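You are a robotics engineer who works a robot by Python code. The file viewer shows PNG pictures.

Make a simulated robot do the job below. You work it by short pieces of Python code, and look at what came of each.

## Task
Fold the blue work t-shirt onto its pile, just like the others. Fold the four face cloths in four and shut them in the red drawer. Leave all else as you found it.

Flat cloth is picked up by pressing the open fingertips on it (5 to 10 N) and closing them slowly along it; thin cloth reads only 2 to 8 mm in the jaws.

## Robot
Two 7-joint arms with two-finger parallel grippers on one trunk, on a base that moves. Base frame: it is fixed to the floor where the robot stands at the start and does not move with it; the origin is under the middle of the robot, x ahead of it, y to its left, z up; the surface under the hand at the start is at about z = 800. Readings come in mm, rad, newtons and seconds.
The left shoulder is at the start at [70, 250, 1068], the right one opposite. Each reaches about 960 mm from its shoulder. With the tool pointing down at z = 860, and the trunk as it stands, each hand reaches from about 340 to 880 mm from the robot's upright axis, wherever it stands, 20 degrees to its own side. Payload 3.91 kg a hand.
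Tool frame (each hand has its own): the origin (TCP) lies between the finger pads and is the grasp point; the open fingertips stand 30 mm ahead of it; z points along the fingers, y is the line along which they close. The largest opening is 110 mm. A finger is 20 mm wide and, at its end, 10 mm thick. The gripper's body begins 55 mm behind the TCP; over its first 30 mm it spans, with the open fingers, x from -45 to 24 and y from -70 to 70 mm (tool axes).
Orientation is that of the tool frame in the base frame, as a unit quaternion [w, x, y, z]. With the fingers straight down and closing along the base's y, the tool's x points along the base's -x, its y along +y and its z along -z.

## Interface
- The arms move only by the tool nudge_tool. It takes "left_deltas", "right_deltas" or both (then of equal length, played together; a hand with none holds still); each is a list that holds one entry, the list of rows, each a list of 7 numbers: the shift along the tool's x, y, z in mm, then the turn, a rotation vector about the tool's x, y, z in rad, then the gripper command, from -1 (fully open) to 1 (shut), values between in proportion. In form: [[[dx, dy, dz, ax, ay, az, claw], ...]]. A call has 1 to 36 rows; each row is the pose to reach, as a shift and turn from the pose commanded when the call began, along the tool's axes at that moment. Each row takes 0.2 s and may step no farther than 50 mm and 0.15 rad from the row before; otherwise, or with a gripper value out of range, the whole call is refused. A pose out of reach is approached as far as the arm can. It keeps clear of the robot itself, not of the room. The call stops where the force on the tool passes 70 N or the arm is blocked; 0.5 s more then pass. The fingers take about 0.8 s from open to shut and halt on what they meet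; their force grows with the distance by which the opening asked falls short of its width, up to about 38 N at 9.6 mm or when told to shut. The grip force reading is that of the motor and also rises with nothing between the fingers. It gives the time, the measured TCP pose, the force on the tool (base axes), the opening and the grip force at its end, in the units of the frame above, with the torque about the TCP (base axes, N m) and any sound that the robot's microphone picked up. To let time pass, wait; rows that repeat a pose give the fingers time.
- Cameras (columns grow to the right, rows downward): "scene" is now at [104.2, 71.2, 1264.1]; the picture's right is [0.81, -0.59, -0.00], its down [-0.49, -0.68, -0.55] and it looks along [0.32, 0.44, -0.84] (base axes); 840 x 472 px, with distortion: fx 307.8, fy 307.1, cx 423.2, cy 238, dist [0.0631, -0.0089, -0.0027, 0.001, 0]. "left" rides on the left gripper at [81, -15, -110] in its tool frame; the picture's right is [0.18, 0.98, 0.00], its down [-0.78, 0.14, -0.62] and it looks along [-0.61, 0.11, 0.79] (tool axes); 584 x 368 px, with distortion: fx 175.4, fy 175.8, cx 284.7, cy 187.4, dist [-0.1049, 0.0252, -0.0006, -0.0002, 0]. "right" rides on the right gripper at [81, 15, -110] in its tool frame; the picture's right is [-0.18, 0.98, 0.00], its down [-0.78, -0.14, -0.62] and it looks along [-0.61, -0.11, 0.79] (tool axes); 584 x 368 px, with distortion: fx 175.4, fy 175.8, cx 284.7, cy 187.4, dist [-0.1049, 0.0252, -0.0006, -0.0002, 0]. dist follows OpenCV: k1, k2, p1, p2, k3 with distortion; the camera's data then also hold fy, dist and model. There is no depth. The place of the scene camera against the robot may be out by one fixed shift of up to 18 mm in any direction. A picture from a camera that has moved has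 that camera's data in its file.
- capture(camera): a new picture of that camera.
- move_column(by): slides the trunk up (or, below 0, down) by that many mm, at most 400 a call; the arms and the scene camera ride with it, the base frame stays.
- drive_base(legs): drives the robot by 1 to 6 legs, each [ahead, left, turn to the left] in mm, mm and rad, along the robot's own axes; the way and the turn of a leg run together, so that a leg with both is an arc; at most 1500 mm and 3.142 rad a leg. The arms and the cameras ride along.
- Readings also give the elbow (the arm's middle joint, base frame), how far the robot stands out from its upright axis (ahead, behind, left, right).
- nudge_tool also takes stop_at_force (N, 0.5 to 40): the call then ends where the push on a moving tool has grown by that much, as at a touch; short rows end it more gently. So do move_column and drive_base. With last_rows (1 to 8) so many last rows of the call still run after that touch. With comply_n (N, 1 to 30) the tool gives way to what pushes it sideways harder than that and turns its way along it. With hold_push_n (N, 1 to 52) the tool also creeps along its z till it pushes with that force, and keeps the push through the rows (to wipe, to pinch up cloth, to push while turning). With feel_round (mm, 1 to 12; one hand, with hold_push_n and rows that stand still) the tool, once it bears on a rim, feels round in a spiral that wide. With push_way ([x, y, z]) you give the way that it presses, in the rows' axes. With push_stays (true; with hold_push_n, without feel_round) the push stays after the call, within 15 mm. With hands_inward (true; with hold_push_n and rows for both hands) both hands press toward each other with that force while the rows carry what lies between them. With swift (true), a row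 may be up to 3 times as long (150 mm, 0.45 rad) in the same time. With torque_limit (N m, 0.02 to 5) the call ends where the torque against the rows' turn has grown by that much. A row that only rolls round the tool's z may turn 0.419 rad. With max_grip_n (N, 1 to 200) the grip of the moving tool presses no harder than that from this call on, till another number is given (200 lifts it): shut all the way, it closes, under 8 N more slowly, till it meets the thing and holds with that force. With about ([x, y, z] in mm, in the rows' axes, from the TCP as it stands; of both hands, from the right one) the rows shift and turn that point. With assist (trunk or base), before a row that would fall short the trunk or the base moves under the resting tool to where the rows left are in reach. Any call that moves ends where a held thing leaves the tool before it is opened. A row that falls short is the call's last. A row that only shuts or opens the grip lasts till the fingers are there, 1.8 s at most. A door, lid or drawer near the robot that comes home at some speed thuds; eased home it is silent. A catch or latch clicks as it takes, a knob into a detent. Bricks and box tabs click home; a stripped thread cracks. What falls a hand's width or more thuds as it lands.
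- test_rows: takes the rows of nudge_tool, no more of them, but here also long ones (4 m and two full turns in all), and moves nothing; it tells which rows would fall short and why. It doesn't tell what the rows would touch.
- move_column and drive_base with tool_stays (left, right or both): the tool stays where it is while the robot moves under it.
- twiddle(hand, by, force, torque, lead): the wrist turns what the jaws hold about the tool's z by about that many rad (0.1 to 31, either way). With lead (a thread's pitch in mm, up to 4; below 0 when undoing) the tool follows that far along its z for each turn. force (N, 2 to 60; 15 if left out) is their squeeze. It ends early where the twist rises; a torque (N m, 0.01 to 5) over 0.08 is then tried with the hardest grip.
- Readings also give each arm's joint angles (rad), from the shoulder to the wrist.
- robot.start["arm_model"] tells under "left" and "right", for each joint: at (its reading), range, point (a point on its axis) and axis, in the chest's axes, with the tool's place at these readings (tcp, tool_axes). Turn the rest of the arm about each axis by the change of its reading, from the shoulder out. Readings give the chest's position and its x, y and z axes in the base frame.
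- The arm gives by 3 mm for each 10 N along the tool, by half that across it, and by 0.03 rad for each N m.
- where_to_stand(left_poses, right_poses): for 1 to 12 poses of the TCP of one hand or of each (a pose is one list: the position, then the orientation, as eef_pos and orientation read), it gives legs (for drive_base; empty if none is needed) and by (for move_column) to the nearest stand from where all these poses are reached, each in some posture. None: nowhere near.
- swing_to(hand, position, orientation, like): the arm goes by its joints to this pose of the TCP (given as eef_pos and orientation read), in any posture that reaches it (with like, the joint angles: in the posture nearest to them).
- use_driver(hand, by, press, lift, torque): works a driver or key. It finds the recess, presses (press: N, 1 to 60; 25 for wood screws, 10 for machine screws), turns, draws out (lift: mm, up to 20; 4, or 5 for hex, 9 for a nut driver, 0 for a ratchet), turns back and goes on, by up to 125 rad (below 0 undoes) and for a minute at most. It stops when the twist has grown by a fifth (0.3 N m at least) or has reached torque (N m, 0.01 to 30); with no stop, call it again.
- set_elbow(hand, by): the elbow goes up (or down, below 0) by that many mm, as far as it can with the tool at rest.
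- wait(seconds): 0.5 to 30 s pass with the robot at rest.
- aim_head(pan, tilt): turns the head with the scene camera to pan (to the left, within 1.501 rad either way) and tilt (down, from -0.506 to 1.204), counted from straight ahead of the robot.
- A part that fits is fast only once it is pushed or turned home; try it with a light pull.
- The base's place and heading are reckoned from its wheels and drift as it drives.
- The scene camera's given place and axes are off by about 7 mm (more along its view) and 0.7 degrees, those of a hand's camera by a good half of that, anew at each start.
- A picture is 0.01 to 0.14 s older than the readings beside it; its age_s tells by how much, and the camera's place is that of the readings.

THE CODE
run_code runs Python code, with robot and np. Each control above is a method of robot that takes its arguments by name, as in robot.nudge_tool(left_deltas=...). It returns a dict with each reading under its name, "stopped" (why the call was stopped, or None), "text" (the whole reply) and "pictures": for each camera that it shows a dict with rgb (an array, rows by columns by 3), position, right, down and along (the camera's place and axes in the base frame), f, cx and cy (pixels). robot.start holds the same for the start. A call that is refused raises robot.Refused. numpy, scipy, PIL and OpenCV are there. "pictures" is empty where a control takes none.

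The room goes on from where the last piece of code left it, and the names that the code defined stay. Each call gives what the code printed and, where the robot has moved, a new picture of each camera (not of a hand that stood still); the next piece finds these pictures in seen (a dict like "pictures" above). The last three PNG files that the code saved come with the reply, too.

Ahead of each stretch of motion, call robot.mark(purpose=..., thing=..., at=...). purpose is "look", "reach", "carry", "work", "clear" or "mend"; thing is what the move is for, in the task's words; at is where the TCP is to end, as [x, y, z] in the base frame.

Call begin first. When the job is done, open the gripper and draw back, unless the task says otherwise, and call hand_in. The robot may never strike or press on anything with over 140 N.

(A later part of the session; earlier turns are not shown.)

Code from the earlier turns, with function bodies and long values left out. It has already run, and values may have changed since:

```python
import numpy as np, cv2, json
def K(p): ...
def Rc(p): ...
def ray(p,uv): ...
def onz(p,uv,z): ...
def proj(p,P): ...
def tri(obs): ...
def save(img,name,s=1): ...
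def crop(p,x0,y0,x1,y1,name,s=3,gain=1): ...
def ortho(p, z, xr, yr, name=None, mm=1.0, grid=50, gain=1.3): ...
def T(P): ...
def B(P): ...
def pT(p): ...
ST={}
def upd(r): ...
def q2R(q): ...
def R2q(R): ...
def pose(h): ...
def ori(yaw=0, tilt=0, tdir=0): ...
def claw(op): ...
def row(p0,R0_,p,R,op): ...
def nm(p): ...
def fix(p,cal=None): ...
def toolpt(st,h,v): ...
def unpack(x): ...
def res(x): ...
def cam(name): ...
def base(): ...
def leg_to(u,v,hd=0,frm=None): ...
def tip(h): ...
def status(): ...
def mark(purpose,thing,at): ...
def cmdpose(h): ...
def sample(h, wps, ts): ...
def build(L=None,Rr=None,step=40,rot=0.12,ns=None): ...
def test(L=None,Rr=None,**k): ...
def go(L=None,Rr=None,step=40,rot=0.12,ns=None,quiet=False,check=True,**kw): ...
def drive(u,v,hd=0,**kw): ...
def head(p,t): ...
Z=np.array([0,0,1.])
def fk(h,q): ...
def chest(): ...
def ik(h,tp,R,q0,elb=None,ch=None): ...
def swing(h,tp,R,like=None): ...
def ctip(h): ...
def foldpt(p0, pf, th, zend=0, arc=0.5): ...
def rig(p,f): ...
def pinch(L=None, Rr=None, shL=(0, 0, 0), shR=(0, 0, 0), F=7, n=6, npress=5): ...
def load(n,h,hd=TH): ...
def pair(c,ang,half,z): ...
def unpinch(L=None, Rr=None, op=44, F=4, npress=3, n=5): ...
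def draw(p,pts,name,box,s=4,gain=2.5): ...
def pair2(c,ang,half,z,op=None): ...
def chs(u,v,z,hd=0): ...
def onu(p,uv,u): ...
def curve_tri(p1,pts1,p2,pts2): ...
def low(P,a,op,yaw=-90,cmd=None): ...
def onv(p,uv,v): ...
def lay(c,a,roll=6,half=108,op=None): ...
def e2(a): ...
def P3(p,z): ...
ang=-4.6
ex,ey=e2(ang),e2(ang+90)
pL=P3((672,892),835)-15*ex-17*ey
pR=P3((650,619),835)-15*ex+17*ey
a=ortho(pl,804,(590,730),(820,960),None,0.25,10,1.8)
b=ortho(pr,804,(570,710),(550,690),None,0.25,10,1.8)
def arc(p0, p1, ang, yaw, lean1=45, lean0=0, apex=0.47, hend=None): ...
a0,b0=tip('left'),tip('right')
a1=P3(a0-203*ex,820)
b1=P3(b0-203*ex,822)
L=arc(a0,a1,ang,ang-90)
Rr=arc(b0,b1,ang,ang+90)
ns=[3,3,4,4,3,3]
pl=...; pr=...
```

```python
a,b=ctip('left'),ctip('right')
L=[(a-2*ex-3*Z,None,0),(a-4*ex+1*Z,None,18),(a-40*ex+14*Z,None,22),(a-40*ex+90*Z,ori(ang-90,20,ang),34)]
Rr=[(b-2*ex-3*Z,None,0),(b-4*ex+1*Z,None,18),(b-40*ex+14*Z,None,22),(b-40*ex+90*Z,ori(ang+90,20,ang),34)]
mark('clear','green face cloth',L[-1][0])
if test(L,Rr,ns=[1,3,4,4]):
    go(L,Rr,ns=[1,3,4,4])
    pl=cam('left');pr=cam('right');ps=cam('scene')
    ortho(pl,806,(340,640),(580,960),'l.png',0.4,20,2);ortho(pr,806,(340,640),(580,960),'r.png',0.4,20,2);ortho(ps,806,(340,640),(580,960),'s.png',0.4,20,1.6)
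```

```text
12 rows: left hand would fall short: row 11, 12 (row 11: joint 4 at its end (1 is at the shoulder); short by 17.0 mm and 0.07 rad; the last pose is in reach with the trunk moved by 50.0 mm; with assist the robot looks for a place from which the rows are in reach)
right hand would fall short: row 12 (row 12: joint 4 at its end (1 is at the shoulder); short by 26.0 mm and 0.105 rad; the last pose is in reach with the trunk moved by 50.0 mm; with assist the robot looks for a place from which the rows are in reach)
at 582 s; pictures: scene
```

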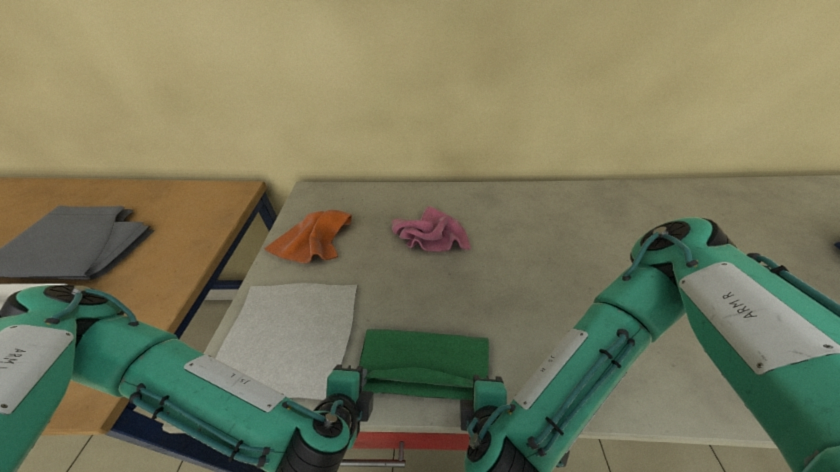

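```python
L=[(a-2*ex-3*Z,None,0),(a-4*ex+1*Z,None,18),(a-36*ex+14*Z,ori(ang-90,38,ang),22),(a-5*ex+85*Z,ori(ang-90,5,ang),34)]
Rr=[(b-2*ex-3*Z,None,0),(b-4*ex+1*Z,None,18),(b-36*ex+14*Z,ori(ang+90,38,ang),22),(b-0*ex+85*Z,ori(ang+90,5,ang),34)]
mark('clear','green face cloth',L[-1][0])
if test(L,Rr,ns=[1,3,4,5]):
    go(L,Rr,ns=[1,3,4,5])
    pl=cam('left');pr=cam('right');ps=cam('scene')
    ortho(pl,806,(340,640),(580,960),'l.png',0.4,20,2);ortho(pr,806,(340,640),(580,960),'r.png',0.4,20,2);ortho(ps,806,(340,640),(580,960),'s.png',0.4,20,1.6)
```

```text
13 rows: every row is in reach
t 585.3 stopped None base [49.213, 766.215, 0.0] chest z 1247.9
left tip [434.3 894.7 904.1] z [0.09, -0.0, -1.0] yaw -95 F [-0.2  0.6  0.1] open 34.7 grip 0.0 elbow [ 427.1 1261.  1180.9] q [1.37, 0.71, -1.78, 2.33, 1.13, -1.44, 0.02]
right tip [419.8 655.  906.3] z [0.08, -0.01, -1.0] yaw 85 F [ 0.1 -0.6  0.5] open 33.6 grip 0.2 elbow [ 456.9  304.9 1227. ] q [1.53, 0.6, -1.95, 2.34, 1.18, -1.34, 0.32]
["left joints allow a turn about the tool's z of: [3.316, -3.316]", "right joints allow a turn about the tool's z of: [2.967, -3.665]"]
at 585 s; pictures: scene, right, left, l.png, r.png, s.png
```

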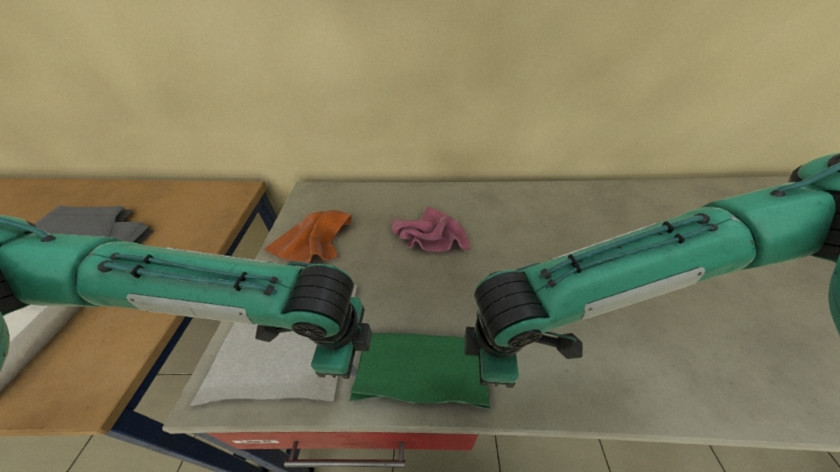

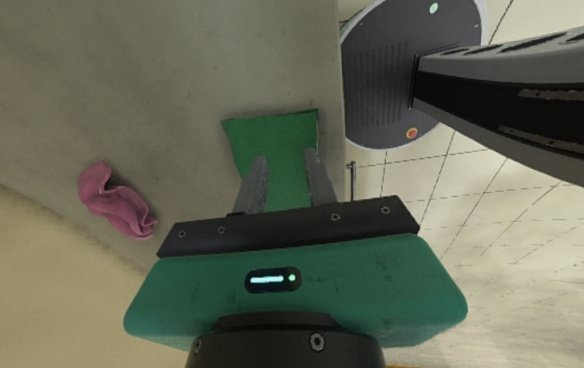

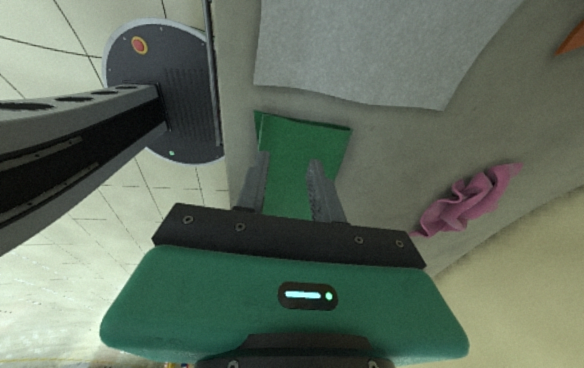

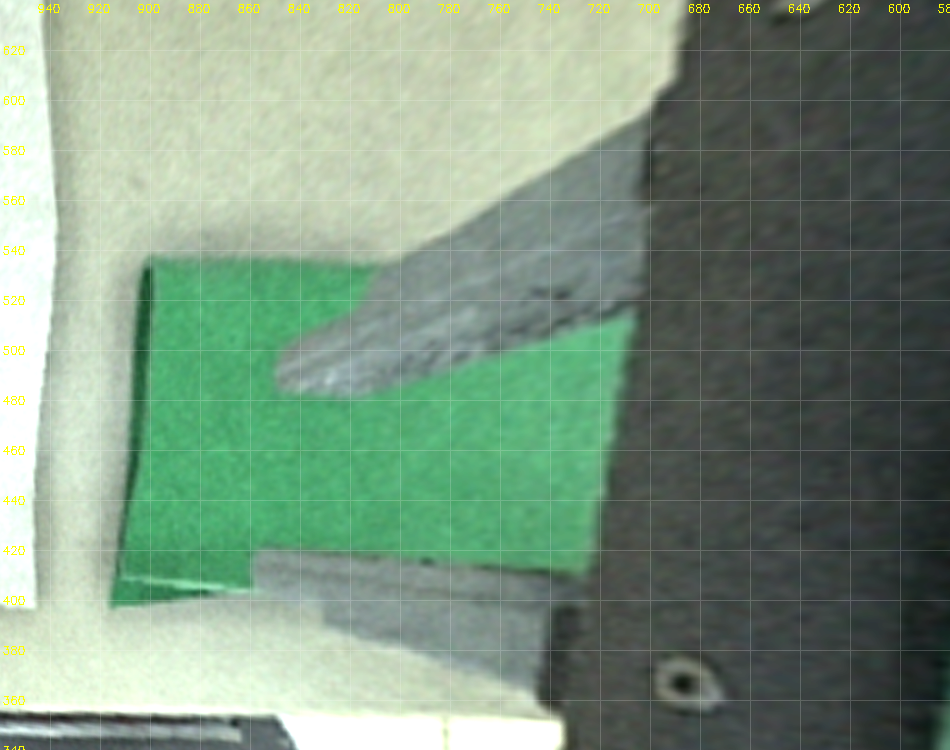

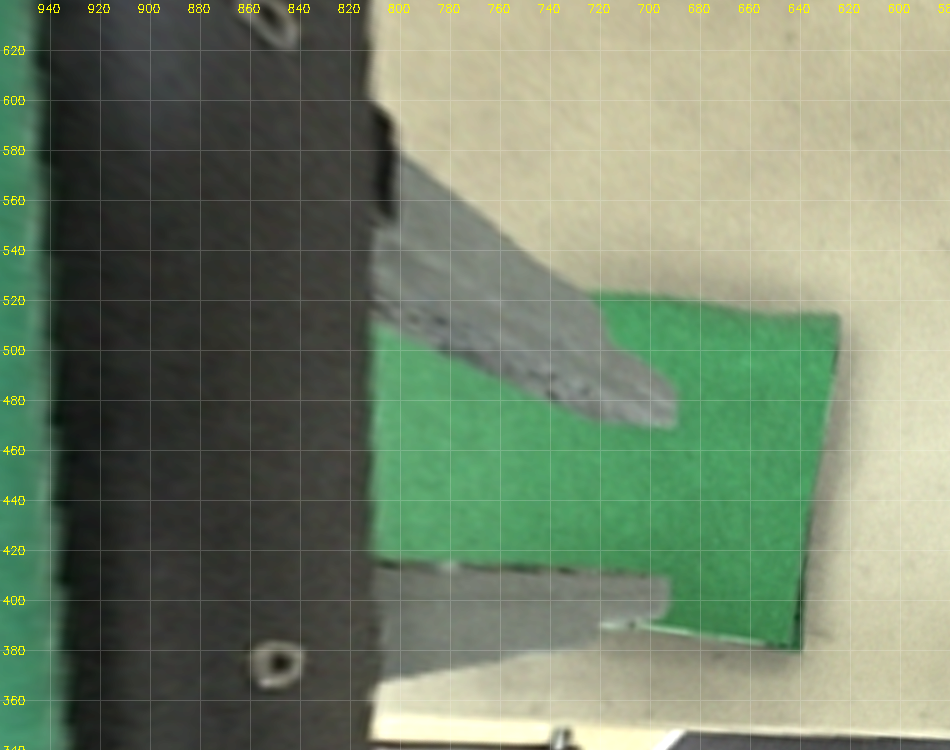

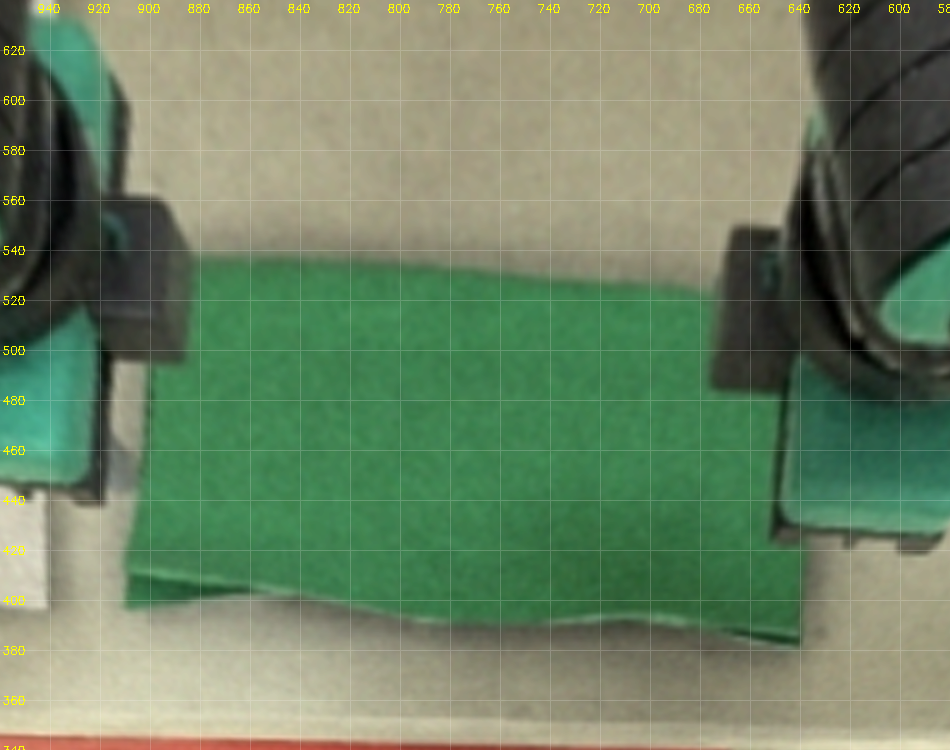

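```python
ang=85.2;ex,ey=e2(ang),e2(ang+90)
pR=P3((462,905),838)-16*ex
L=[((520,1000,940),ori(-92),34),((600,1080,960),ori(-90),34)]
Rr=[((445,790,900),ori(35),36),(pR,ori(ang-90,-3,ang),36)]
mark('reach','green face cloth',pR)
if test(L,Rr,ns=[7,7]):
    go(L,Rr,ns=[7,7])
    pr=cam('right');a=ortho(pr,806,(370,560),(780,970),'o.png',0.25,10,1.8)
```

```text
14 rows: every row is in reach
t 589.3 stopped None base [49.213, 766.215, 0.0] chest z 1252.2
left tip [ 599.7 1080.1  959.2] z [0.0, 0.0, -1.0] yaw -90 F [-0.2  0.5  0.1] open 34.7 grip 0.2 elbow [ 343.6 1346.2 1235.1] q [1.5, 1.02, -1.67, 1.88, 1.48, -1.43, -0.7]
right tip [460.8 888.9 837.8] z [-0.0, -0.05, -1.0] yaw -5 F [ 0.5 -0.6  0.5] open 36.7 grip 0.1 elbow [ 494.7  533.9 1119. ] q [1.24, 0.0, -1.76, 1.67, 1.23, -1.48, 1.81]
["left joints allow a turn about the tool's z of: [2.269, -3.665]", "right joints allow a turn about the tool's z of: [1.571, -4.712]"]
at 589 s; pictures: scene, right, left, o.png
```

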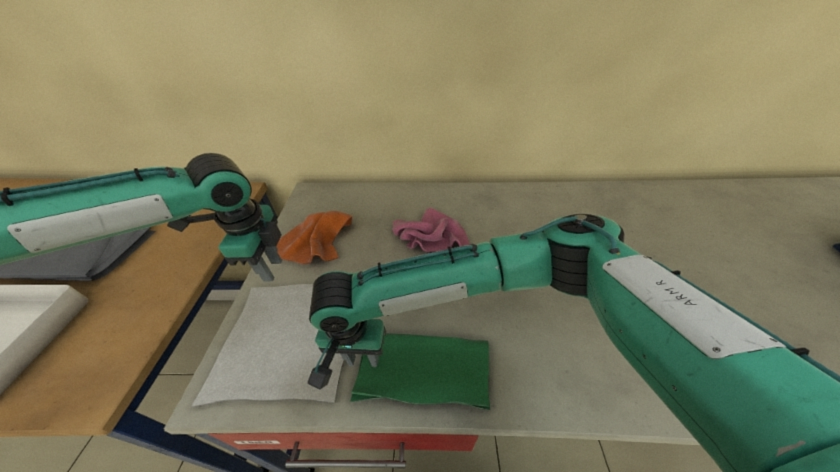

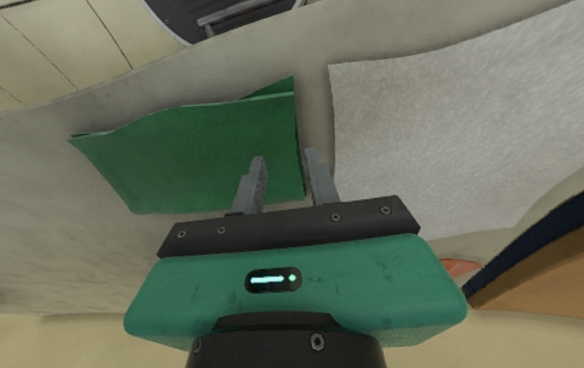

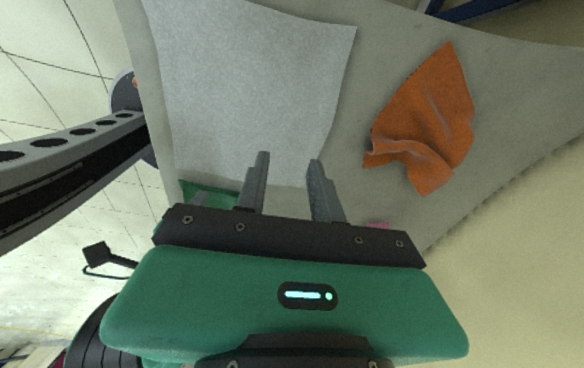

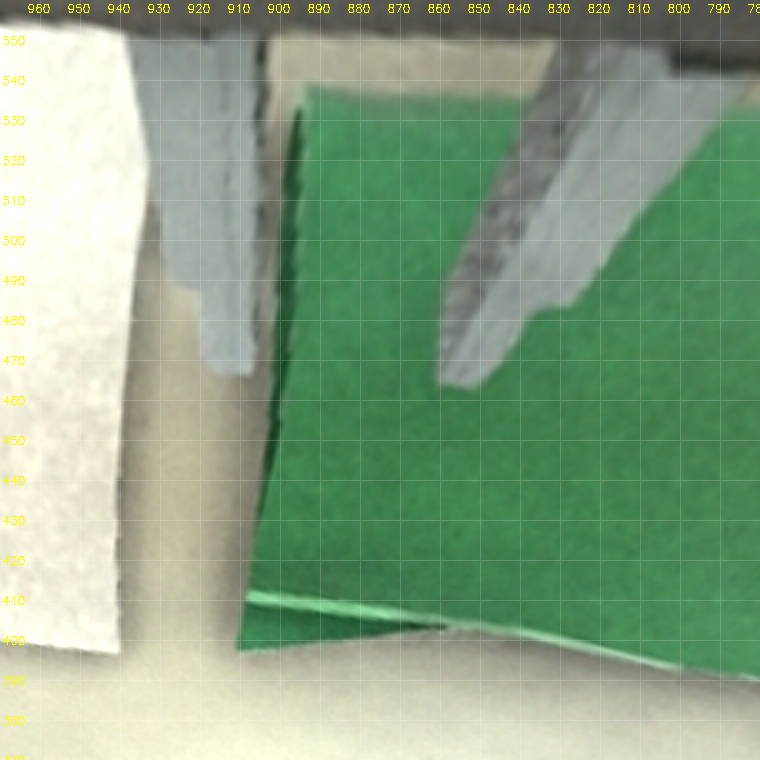

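```python
go(None,[(P3(pR-2.5*ex,814),ori(ang-90,-5,ang))],ns=[3],quiet=True)
pinch(None,True,shR=-13*ex,F=6,n=6,npress=5)
pr=cam('right');crop(pr,200,60,380,220,'r.png',6,2.2)
```

```text
t 593.3 stopped None base [49.252, 766.307, 0.0] chest z 1252.2
left tip [ 599.6 1080.2  959. ] z [0.0, 0.0, -1.0] yaw -90 F [-0.4  0.7  0.1] open 34.7 grip 0.0 elbow [ 343.6 1346.2 1235.1] q [1.5, 1.02, -1.67, 1.88, 1.48, -1.43, -0.7]
right tip [459.8 874.5 808.9] z [-0.0, -0.09, -1.0] yaw -5 F [0.2 0.9 5.5] open 7.3 grip 25.5 elbow [ 489.1  531.  1106. ] q [1.21, 0.01, -1.79, 1.64, 1.2, -1.47, 1.79]
["right joints allow a turn about the tool's z of: [1.745, -4.712]"]
at 593 s; pictures: scene, right, r.png
```

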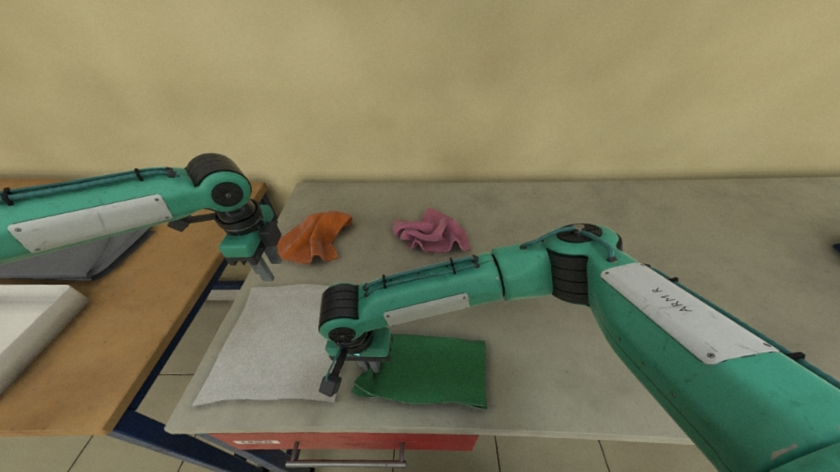

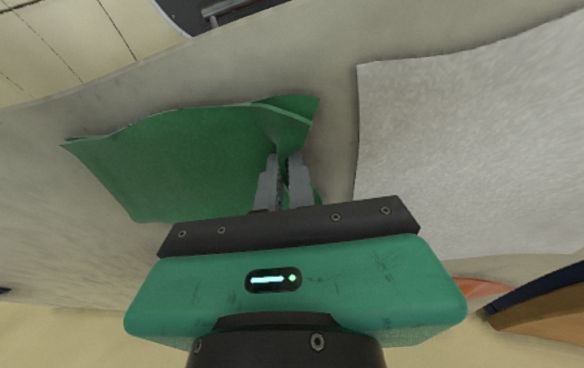

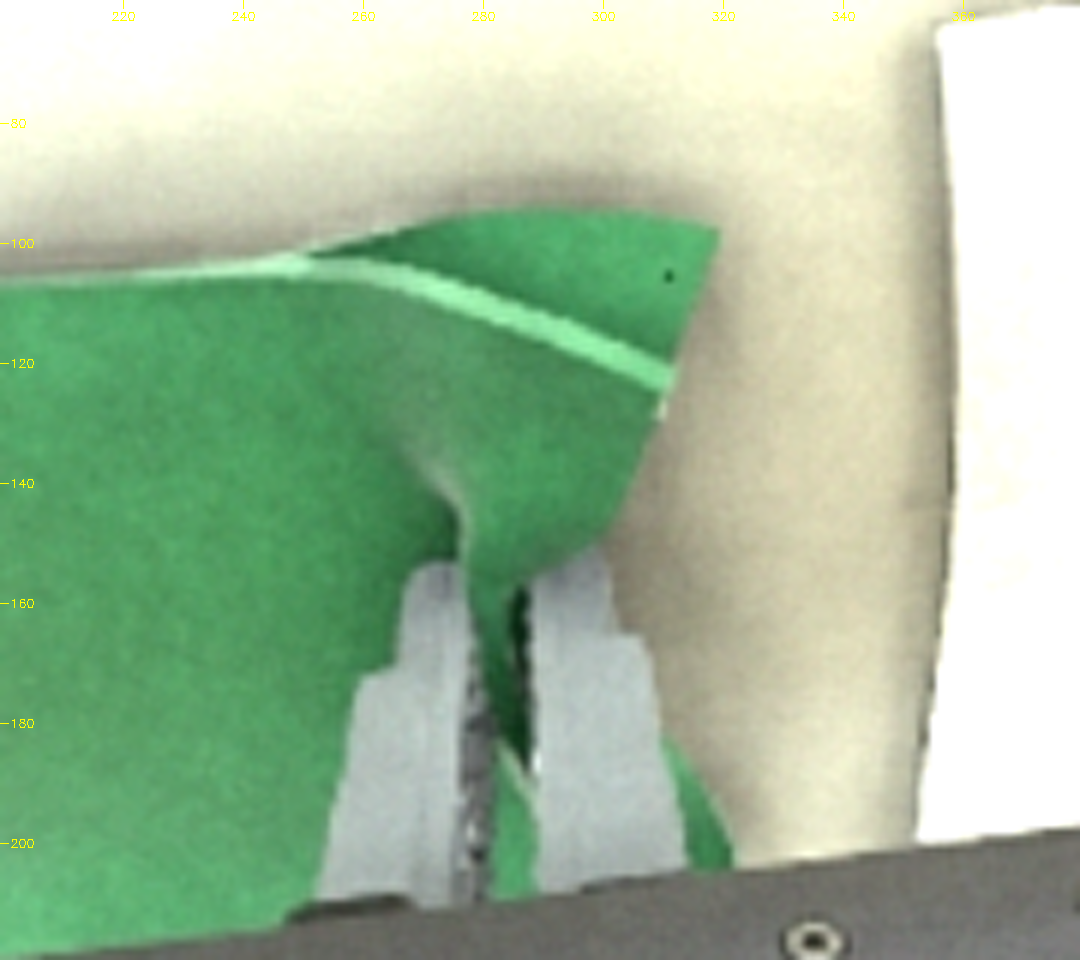

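```python
b0=tip('right');b1=P3(b0-190*ex,826)
Rr=arc(b0,b1,ang,ang-90,lean0=-5,apex=0.5);ns=[3,3,4,4,3,3]
if test(None,Rr,ns=ns):
    mark('work','green face cloth',b1)
    go(None,Rr,ns=ns)
    pr=cam('right');ps=cam('scene')
    crop(pr,160,40,420,220,'r.png',5,2.2);ortho(ps,808,(340,600),(580,900),'s.png',0.4,20,1.6);ortho(pr,808,(340,600),(580,900),'o.png',0.4,20,1.8)
```

```text
20 rows: every row is in reach
t 598.3 stopped None base [49.213, 766.215, 0.0] chest z 1252.0
left tip [ 600.  1079.6  959.8] z [0.0, 0.0, -1.0] yaw -90 F [-0.3  0.9  0.3] open 34.7 grip 0.1 elbow [ 343.6 1346.2 1235.1] q [1.5, 1.02, -1.67, 1.88, 1.48, -1.43, -0.7]
right tip [444.1 683.8 825. ] z [0.06, 0.7, -0.71] yaw -4 F [-0.1 -1.3  3.1] open 6.7 grip 23.5 elbow [ 314.7  198.5 1107.1] q [0.95, 0.96, -1.68, 2.12, 1.22, -0.5, 1.15]
["right joints allow a turn about the tool's z of: [1.92, -6.283]"]
at 598 s; pictures: scene, right, r.png, s.png, o.png
```

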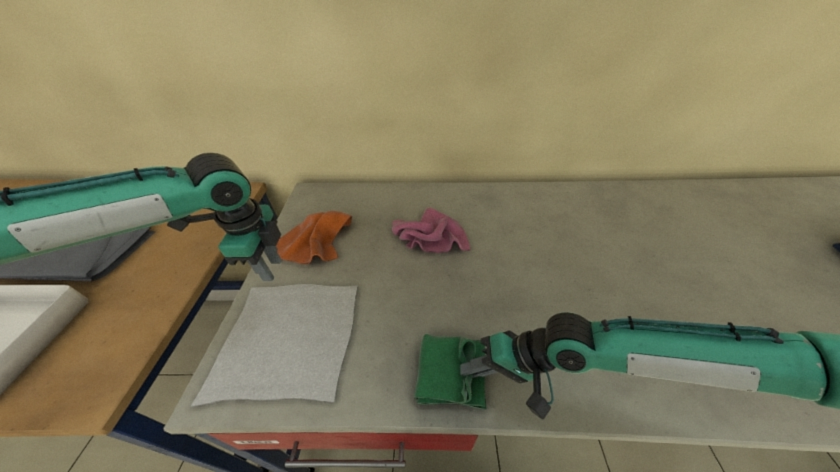

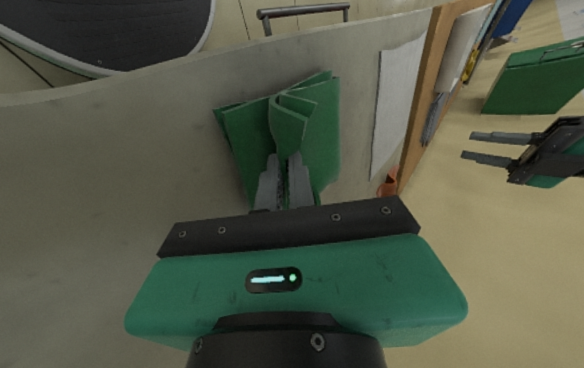

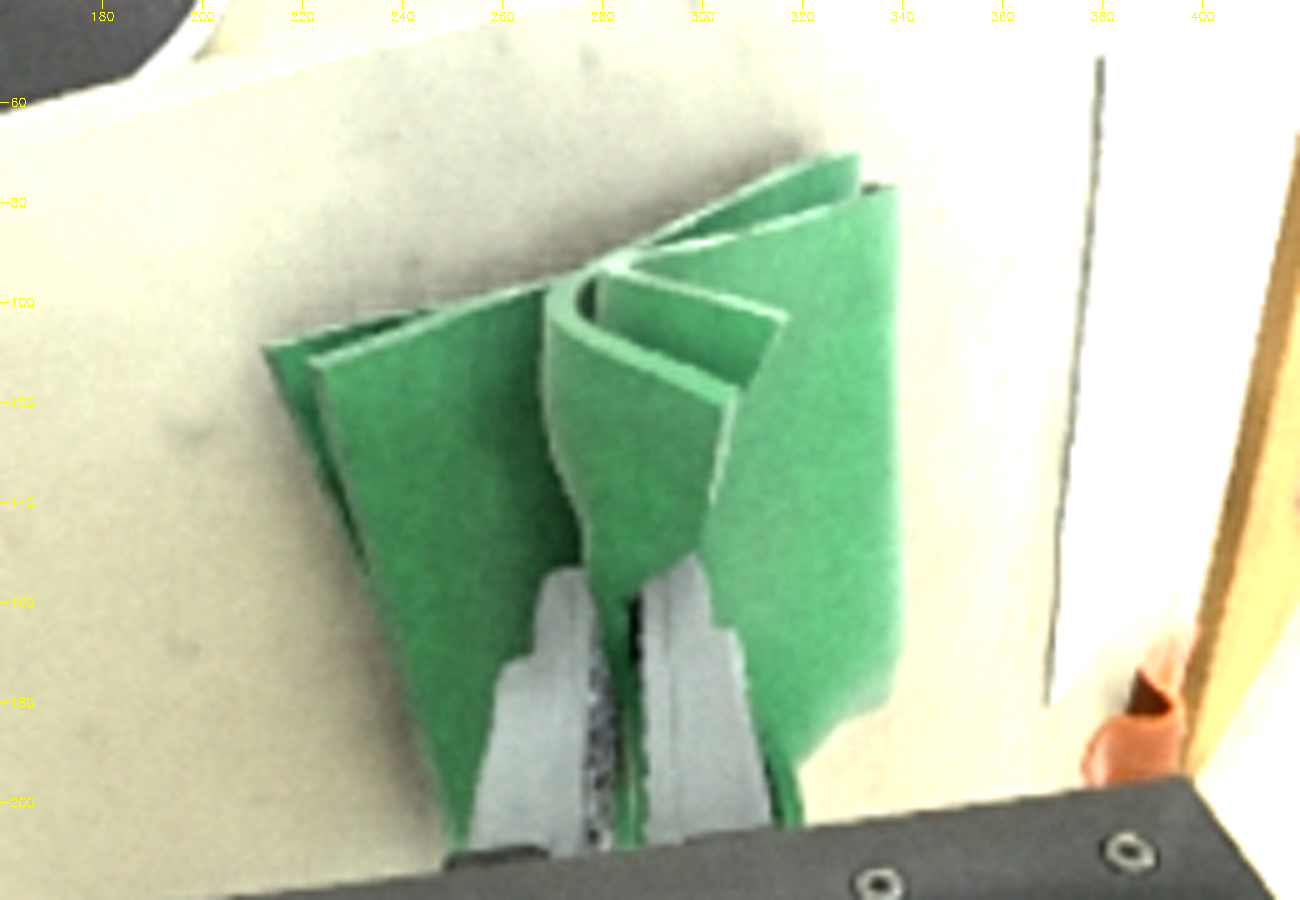

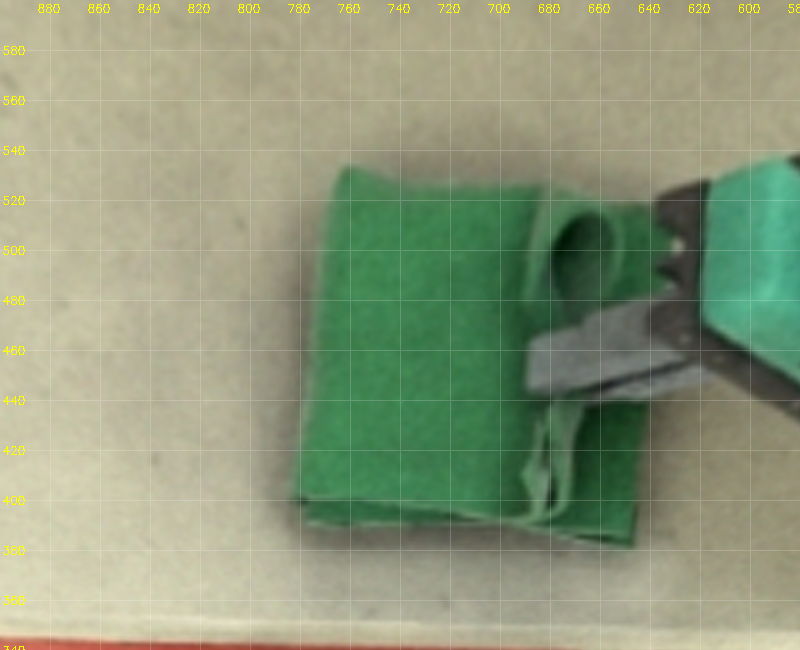

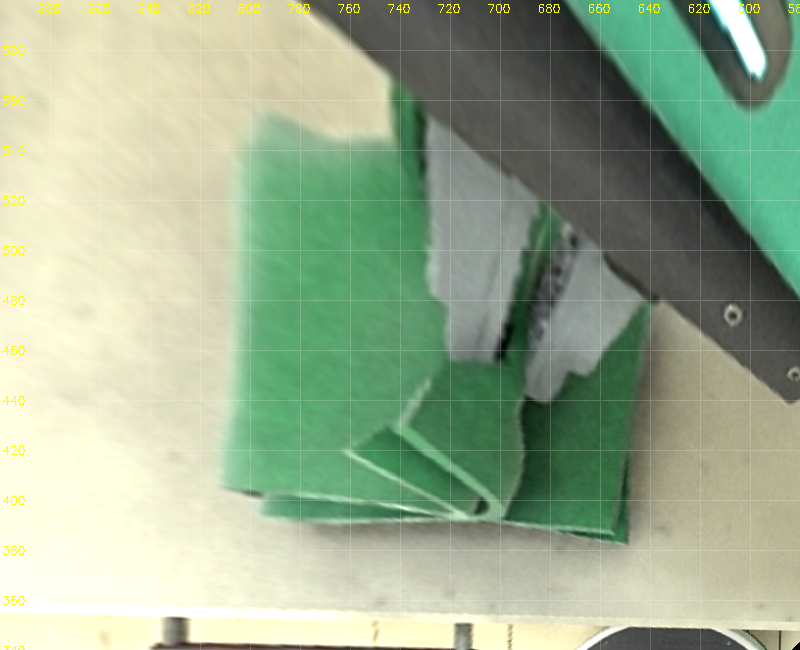

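```python
b=ctip('right')
Rr=[(b-2*ex-2*Z,None,0),(b-4*ex+2*Z,None,22),(b-46*ex+10*Z,ori(ang-90,42,ang),24),(b-50*ex+(40,0,90),ori(30,10,ang),34)]
mark('clear','green face cloth',Rr[-1][0])
if test(None,Rr,ns=[1,3,4,6]):
    go(None,Rr,ns=[1,3,4,6])
    pr=cam('right');ps=cam('scene');pl=cam('left')
    crop(ps,400,320,510,420,'s.png',8,1.8);ortho(pr,812,(340,600),(580,900),'o.png',0.4,20,1.8);ortho(pl,804,(340,1000),(900,1260),'l.png',0.6,20,1.8)
```

```text
14 rows: every row is in reach
t 601.9 stopped None base [49.213, 766.215, 0.0] chest z 1252.3
left tip [ 600.  1079.7  959.8] z [0.0, 0.0, -1.0] yaw -90 F [-0.1  0.8  0.1] open 34.7 grip 0.0 elbow [ 343.6 1346.2 1235.1] q [1.5, 1.02, -1.67, 1.88, 1.48, -1.43, -0.7]
right tip [479.6 634.3 915.3] z [0.01, 0.17, -0.98] yaw 30 F [ 0.3 -0.5  1.1] open 35.0 grip 0.1 elbow [ 401.7  238.1 1198.1] q [1.4, 0.81, -1.74, 2.21, 1.3, -1.24, 0.9]
["right joints allow a turn about the tool's z of: [2.094, -4.014]"]
at 602 s; pictures: scene, right, s.png, o.png, l.png
```

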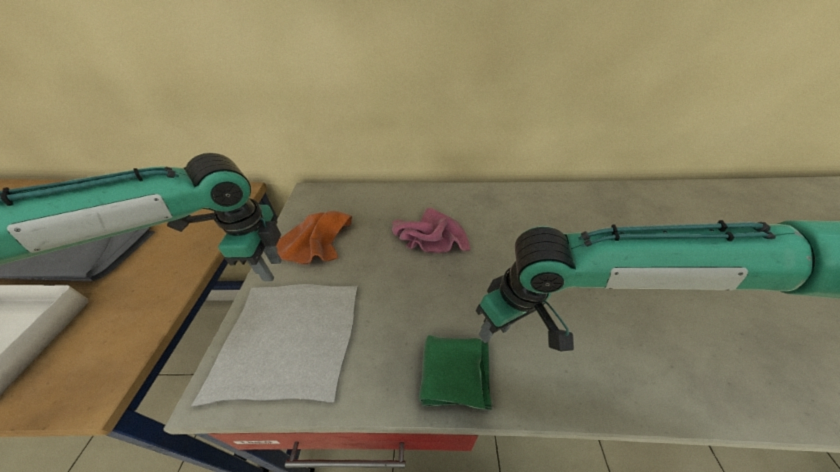

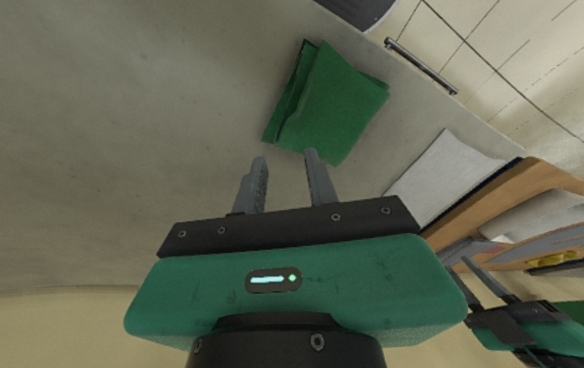

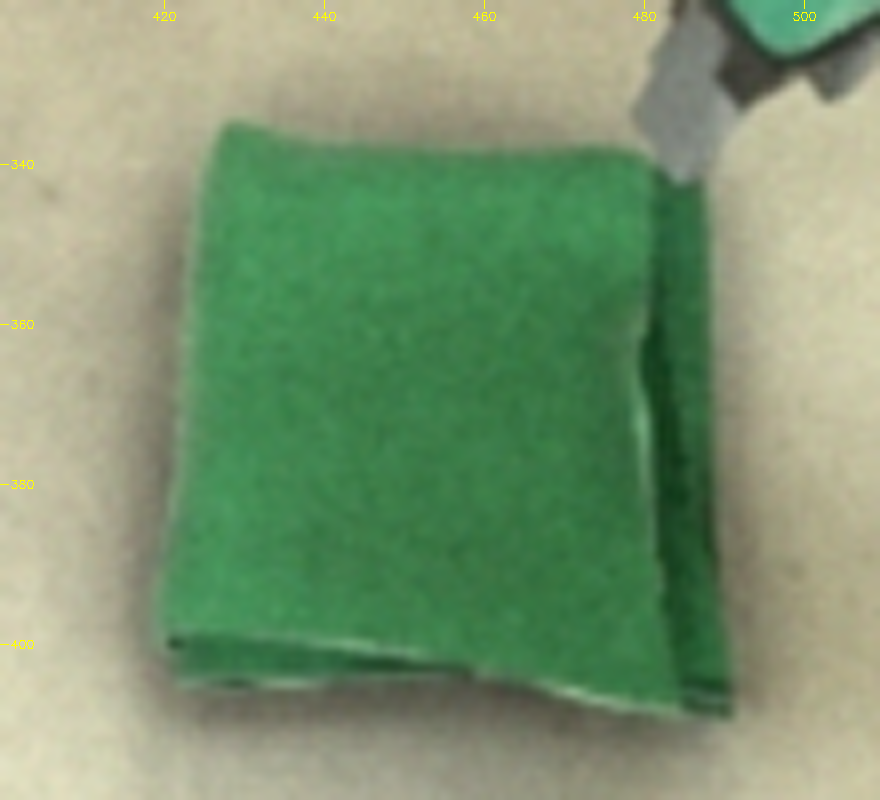

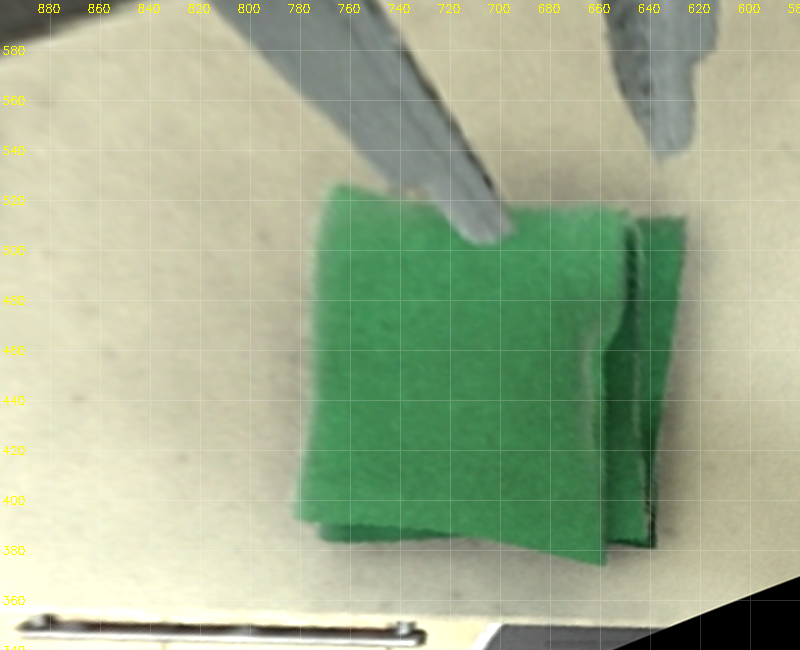

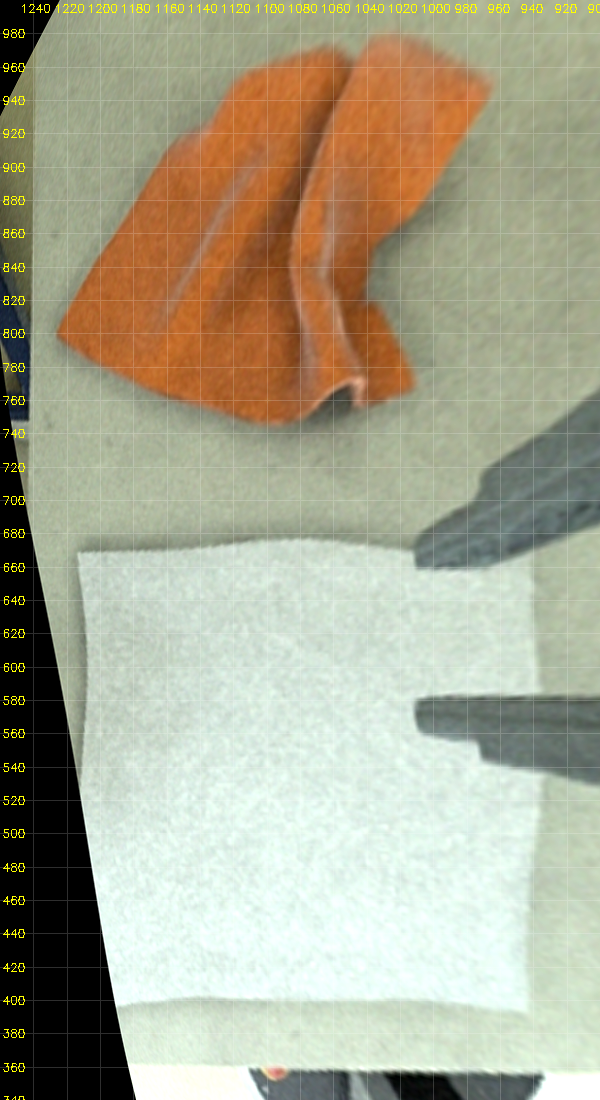

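```python
ang=0.;ex,ey=e2(ang),e2(ang+90)
pL=P3((669,1213),835)-15*ex-17*ey;pR=P3((669,942),835)-15*ex+17*ey
mark('reach','white face cloth',pL)
drive(35,1050,0,tool_stays='left')
go([(pL+(-15,-25,50),ori(ang-90,-2,ang),34),(pL,ori(ang-90,-3,ang),34)],[(pR+(-50,-12,50),ori(72,0,ang),34),(pR,ori(ang+90,-3,ang),34)],ns=[6,4])
pl=cam('left');pr=cam('right');ps=cam('scene')
a=ortho(pl,804,(590,730),(1140,1280),None,0.25,10,1.5);b=ortho(pr,804,(590,730),(870,1010),None,0.25,10,1.5);save(np.hstack([a,b]),'o.png')
ortho(ps,804,(340,720),(900,1260),'s.png',0.5,20,1.3)
```

```text
t 608.3 stopped None base [35.599, 1049.645, 0.002] chest z 1251.6
left tip [ 600.4 1078.   959.7] z [0.01, 0.0, -1.0] yaw -90 F [-0.1  0.8  0.4] open 34.7 grip 0.1 elbow [ 482.8 1429.7 1221.1] q [1.49, 0.38, -1.65, 1.69, 1.48, -1.47, -0.26]
right tip [465.5 916.9 915. ] z [0.01, 0.17, -0.98] yaw 30 F [ 0.4 -0.8  1.2] open 35.0 grip 0.0 elbow [ 386.5  521.9 1198. ] q [1.4, 0.81, -1.74, 2.21, 1.3, -1.24, 0.91]
t 610.9 stopped None base [35.56, 1049.553, 0.002] chest z 1251.8
left tip [ 653.4 1197.3  835.1] z [-0.05, -0.0, -1.0] yaw -90 F [-0.3  0.9  0.2] open 34.7 grip 0.1 elbow [ 449.3 1483.8 1164.1] q [1.33, 0.53, -1.72, 1.48, 1.42, -1.31, -0.59]
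right tip [653.9 959.9 835.4] z [-0.06, 0.0, -1.0] yaw 90 F [ 0.2 -0.6  1. ] open 35.0 grip 0.1 elbow [ 470.8  663.5 1174. ] q [1.37, 0.39, -1.78, 1.41, 1.48, -1.28, -0.53]
["left joints allow a turn about the tool's z of: [2.269, -3.665]", "right joints allow a turn about the tool's z of: [3.491, -2.443]"]
at 611 s; pictures: scene, right, left, o.png, s.png
```

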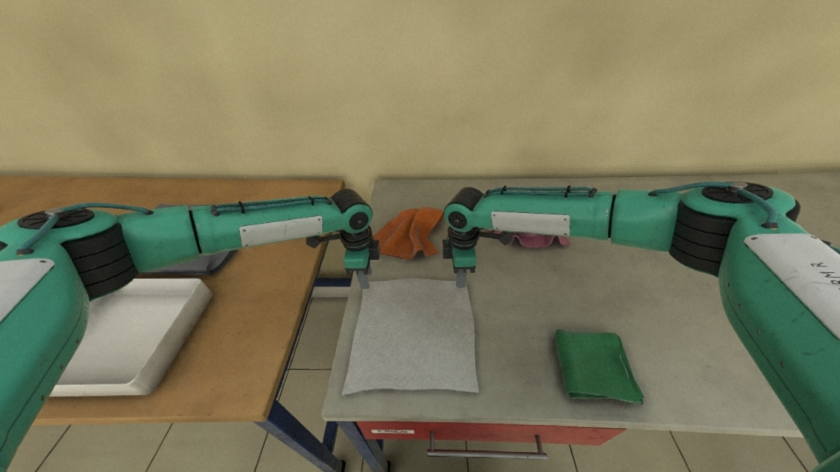

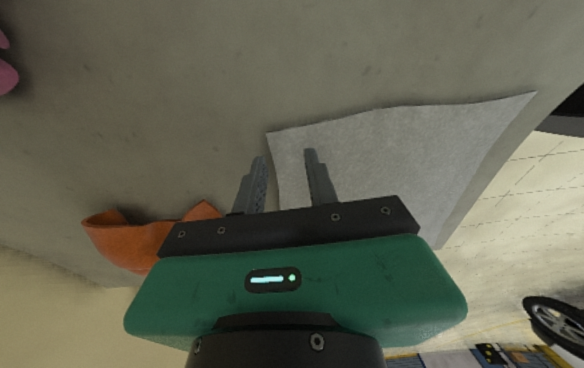

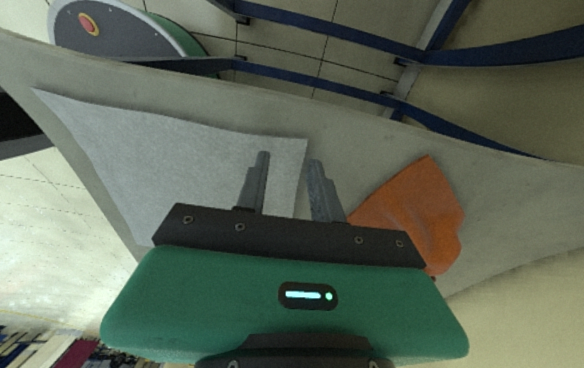

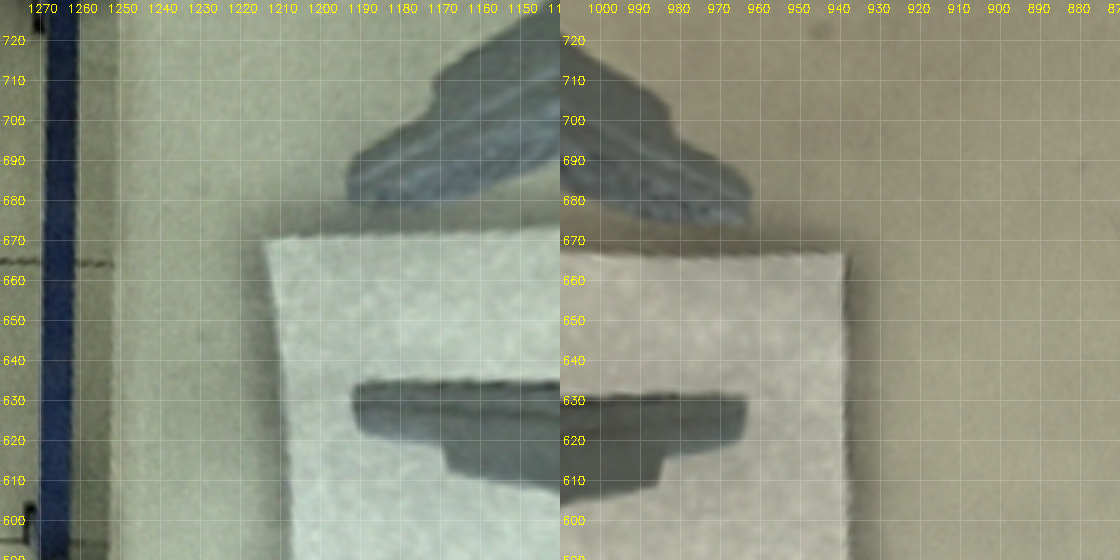

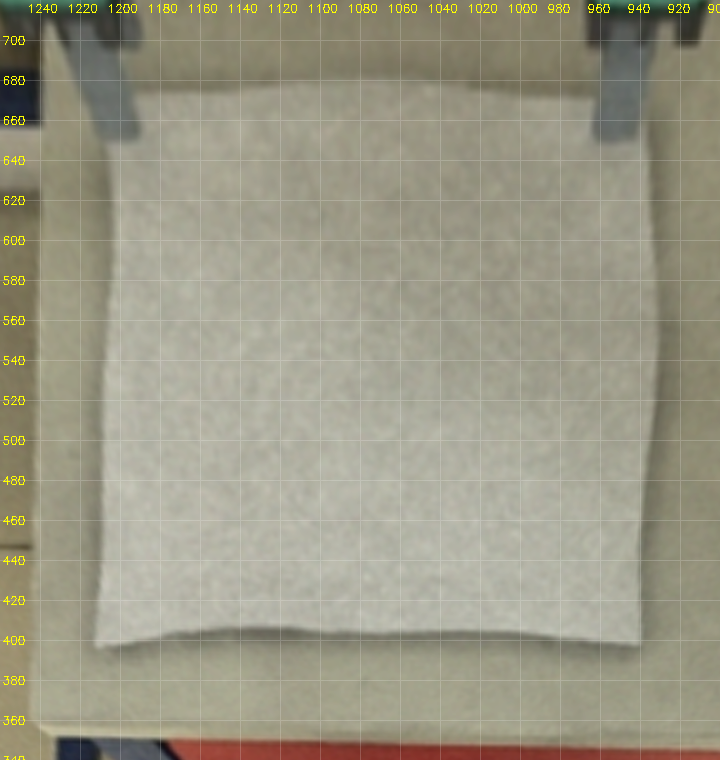

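```python
go([(P3((655.5,1196),812),)],[(P3((652,957),813),)],ns=[3],quiet=True)
pinch(True,True,-14*ex,-14*ex,F=6,n=6,npress=5)
if min(ST['left_opening'],ST['right_opening'])>1.8:
    a0,b0=tip('left'),tip('right')
    a1=P3(a0-203*ex+(0,1,0),818);b1=P3(b0-203*ex+(0,1,0),820)
    L=arc(a0,a1,ang,ang-90);Rr=arc(b0,b1,ang,ang+90);ns=[3,3,4,4,3,3]
    mark('work','white face cloth',a1)
    go(L,Rr,ns=ns)
pl=cam('left');pr=cam('right');ps=cam('scene')
crop(pl,160,60,420,220,'l.png',4,1.8);crop(pr,160,60,420,220,'r.png',4,1.8);ortho(ps,806,(340,640),(900,1260),'s.png',0.4,20,1.3)
```

```text
t 615.5 stopped None base [35.56, 1049.553, 0.002] chest z 1252.4
left tip [ 641.7 1195.5  805.2] z [-0.05, -0.01, -1.0] yaw -90 F [1.1 0.3 6.1] open 6.7 grip 5.5 elbow [ 445.3 1482.4 1148. ] q [1.28, 0.53, -1.72, 1.48, 1.38, -1.27, -0.57]
right tip [638.3 957.4 808. ] z [-0.05, 0.0, -1.0] yaw 90 F [ 1.4 -0.   5.4] open 6.7 grip 5.2 elbow [ 467.6  660.4 1162. ] q [1.34, 0.4, -1.81, 1.43, 1.44, -1.24, -0.51]
["left joints allow a turn about the tool's z of: [2.443, -3.665]", "right joints allow a turn about the tool's z of: [3.491, -2.443]"]
t 620.1 stopped None base [35.56, 1049.553, 0.002] chest z 1251.7
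left tip [ 438.1 1197.7  818.7] z [0.7, 0.01, -0.71] yaw -90 F [-0.3  0.7  0.4] open 3.9 grip 38.3 elbow [ 374.7 1539.1 1078.9] q [1.03, 0.69, -2.07, 2.33, -0.07, -1.61, 0.38]
right tip [434.8 958.4 819. ] z [0.71, -0.0, -0.71] yaw 90 F [-1.2 -0.7 -0.7] open 3.9 grip 37.8 elbow [ 439.9  649.2 1096.9] q [1.17, 0.42, -2.2, 2.27, 0.08, -1.71, 0.58]
["left joints allow a turn about the tool's z of: [3.84, -4.363]", "right joints allow a turn about the tool's z of: [4.189, -4.014]"]
at 620 s; pictures: scene, right, left, l.png, r.png, s.png
```

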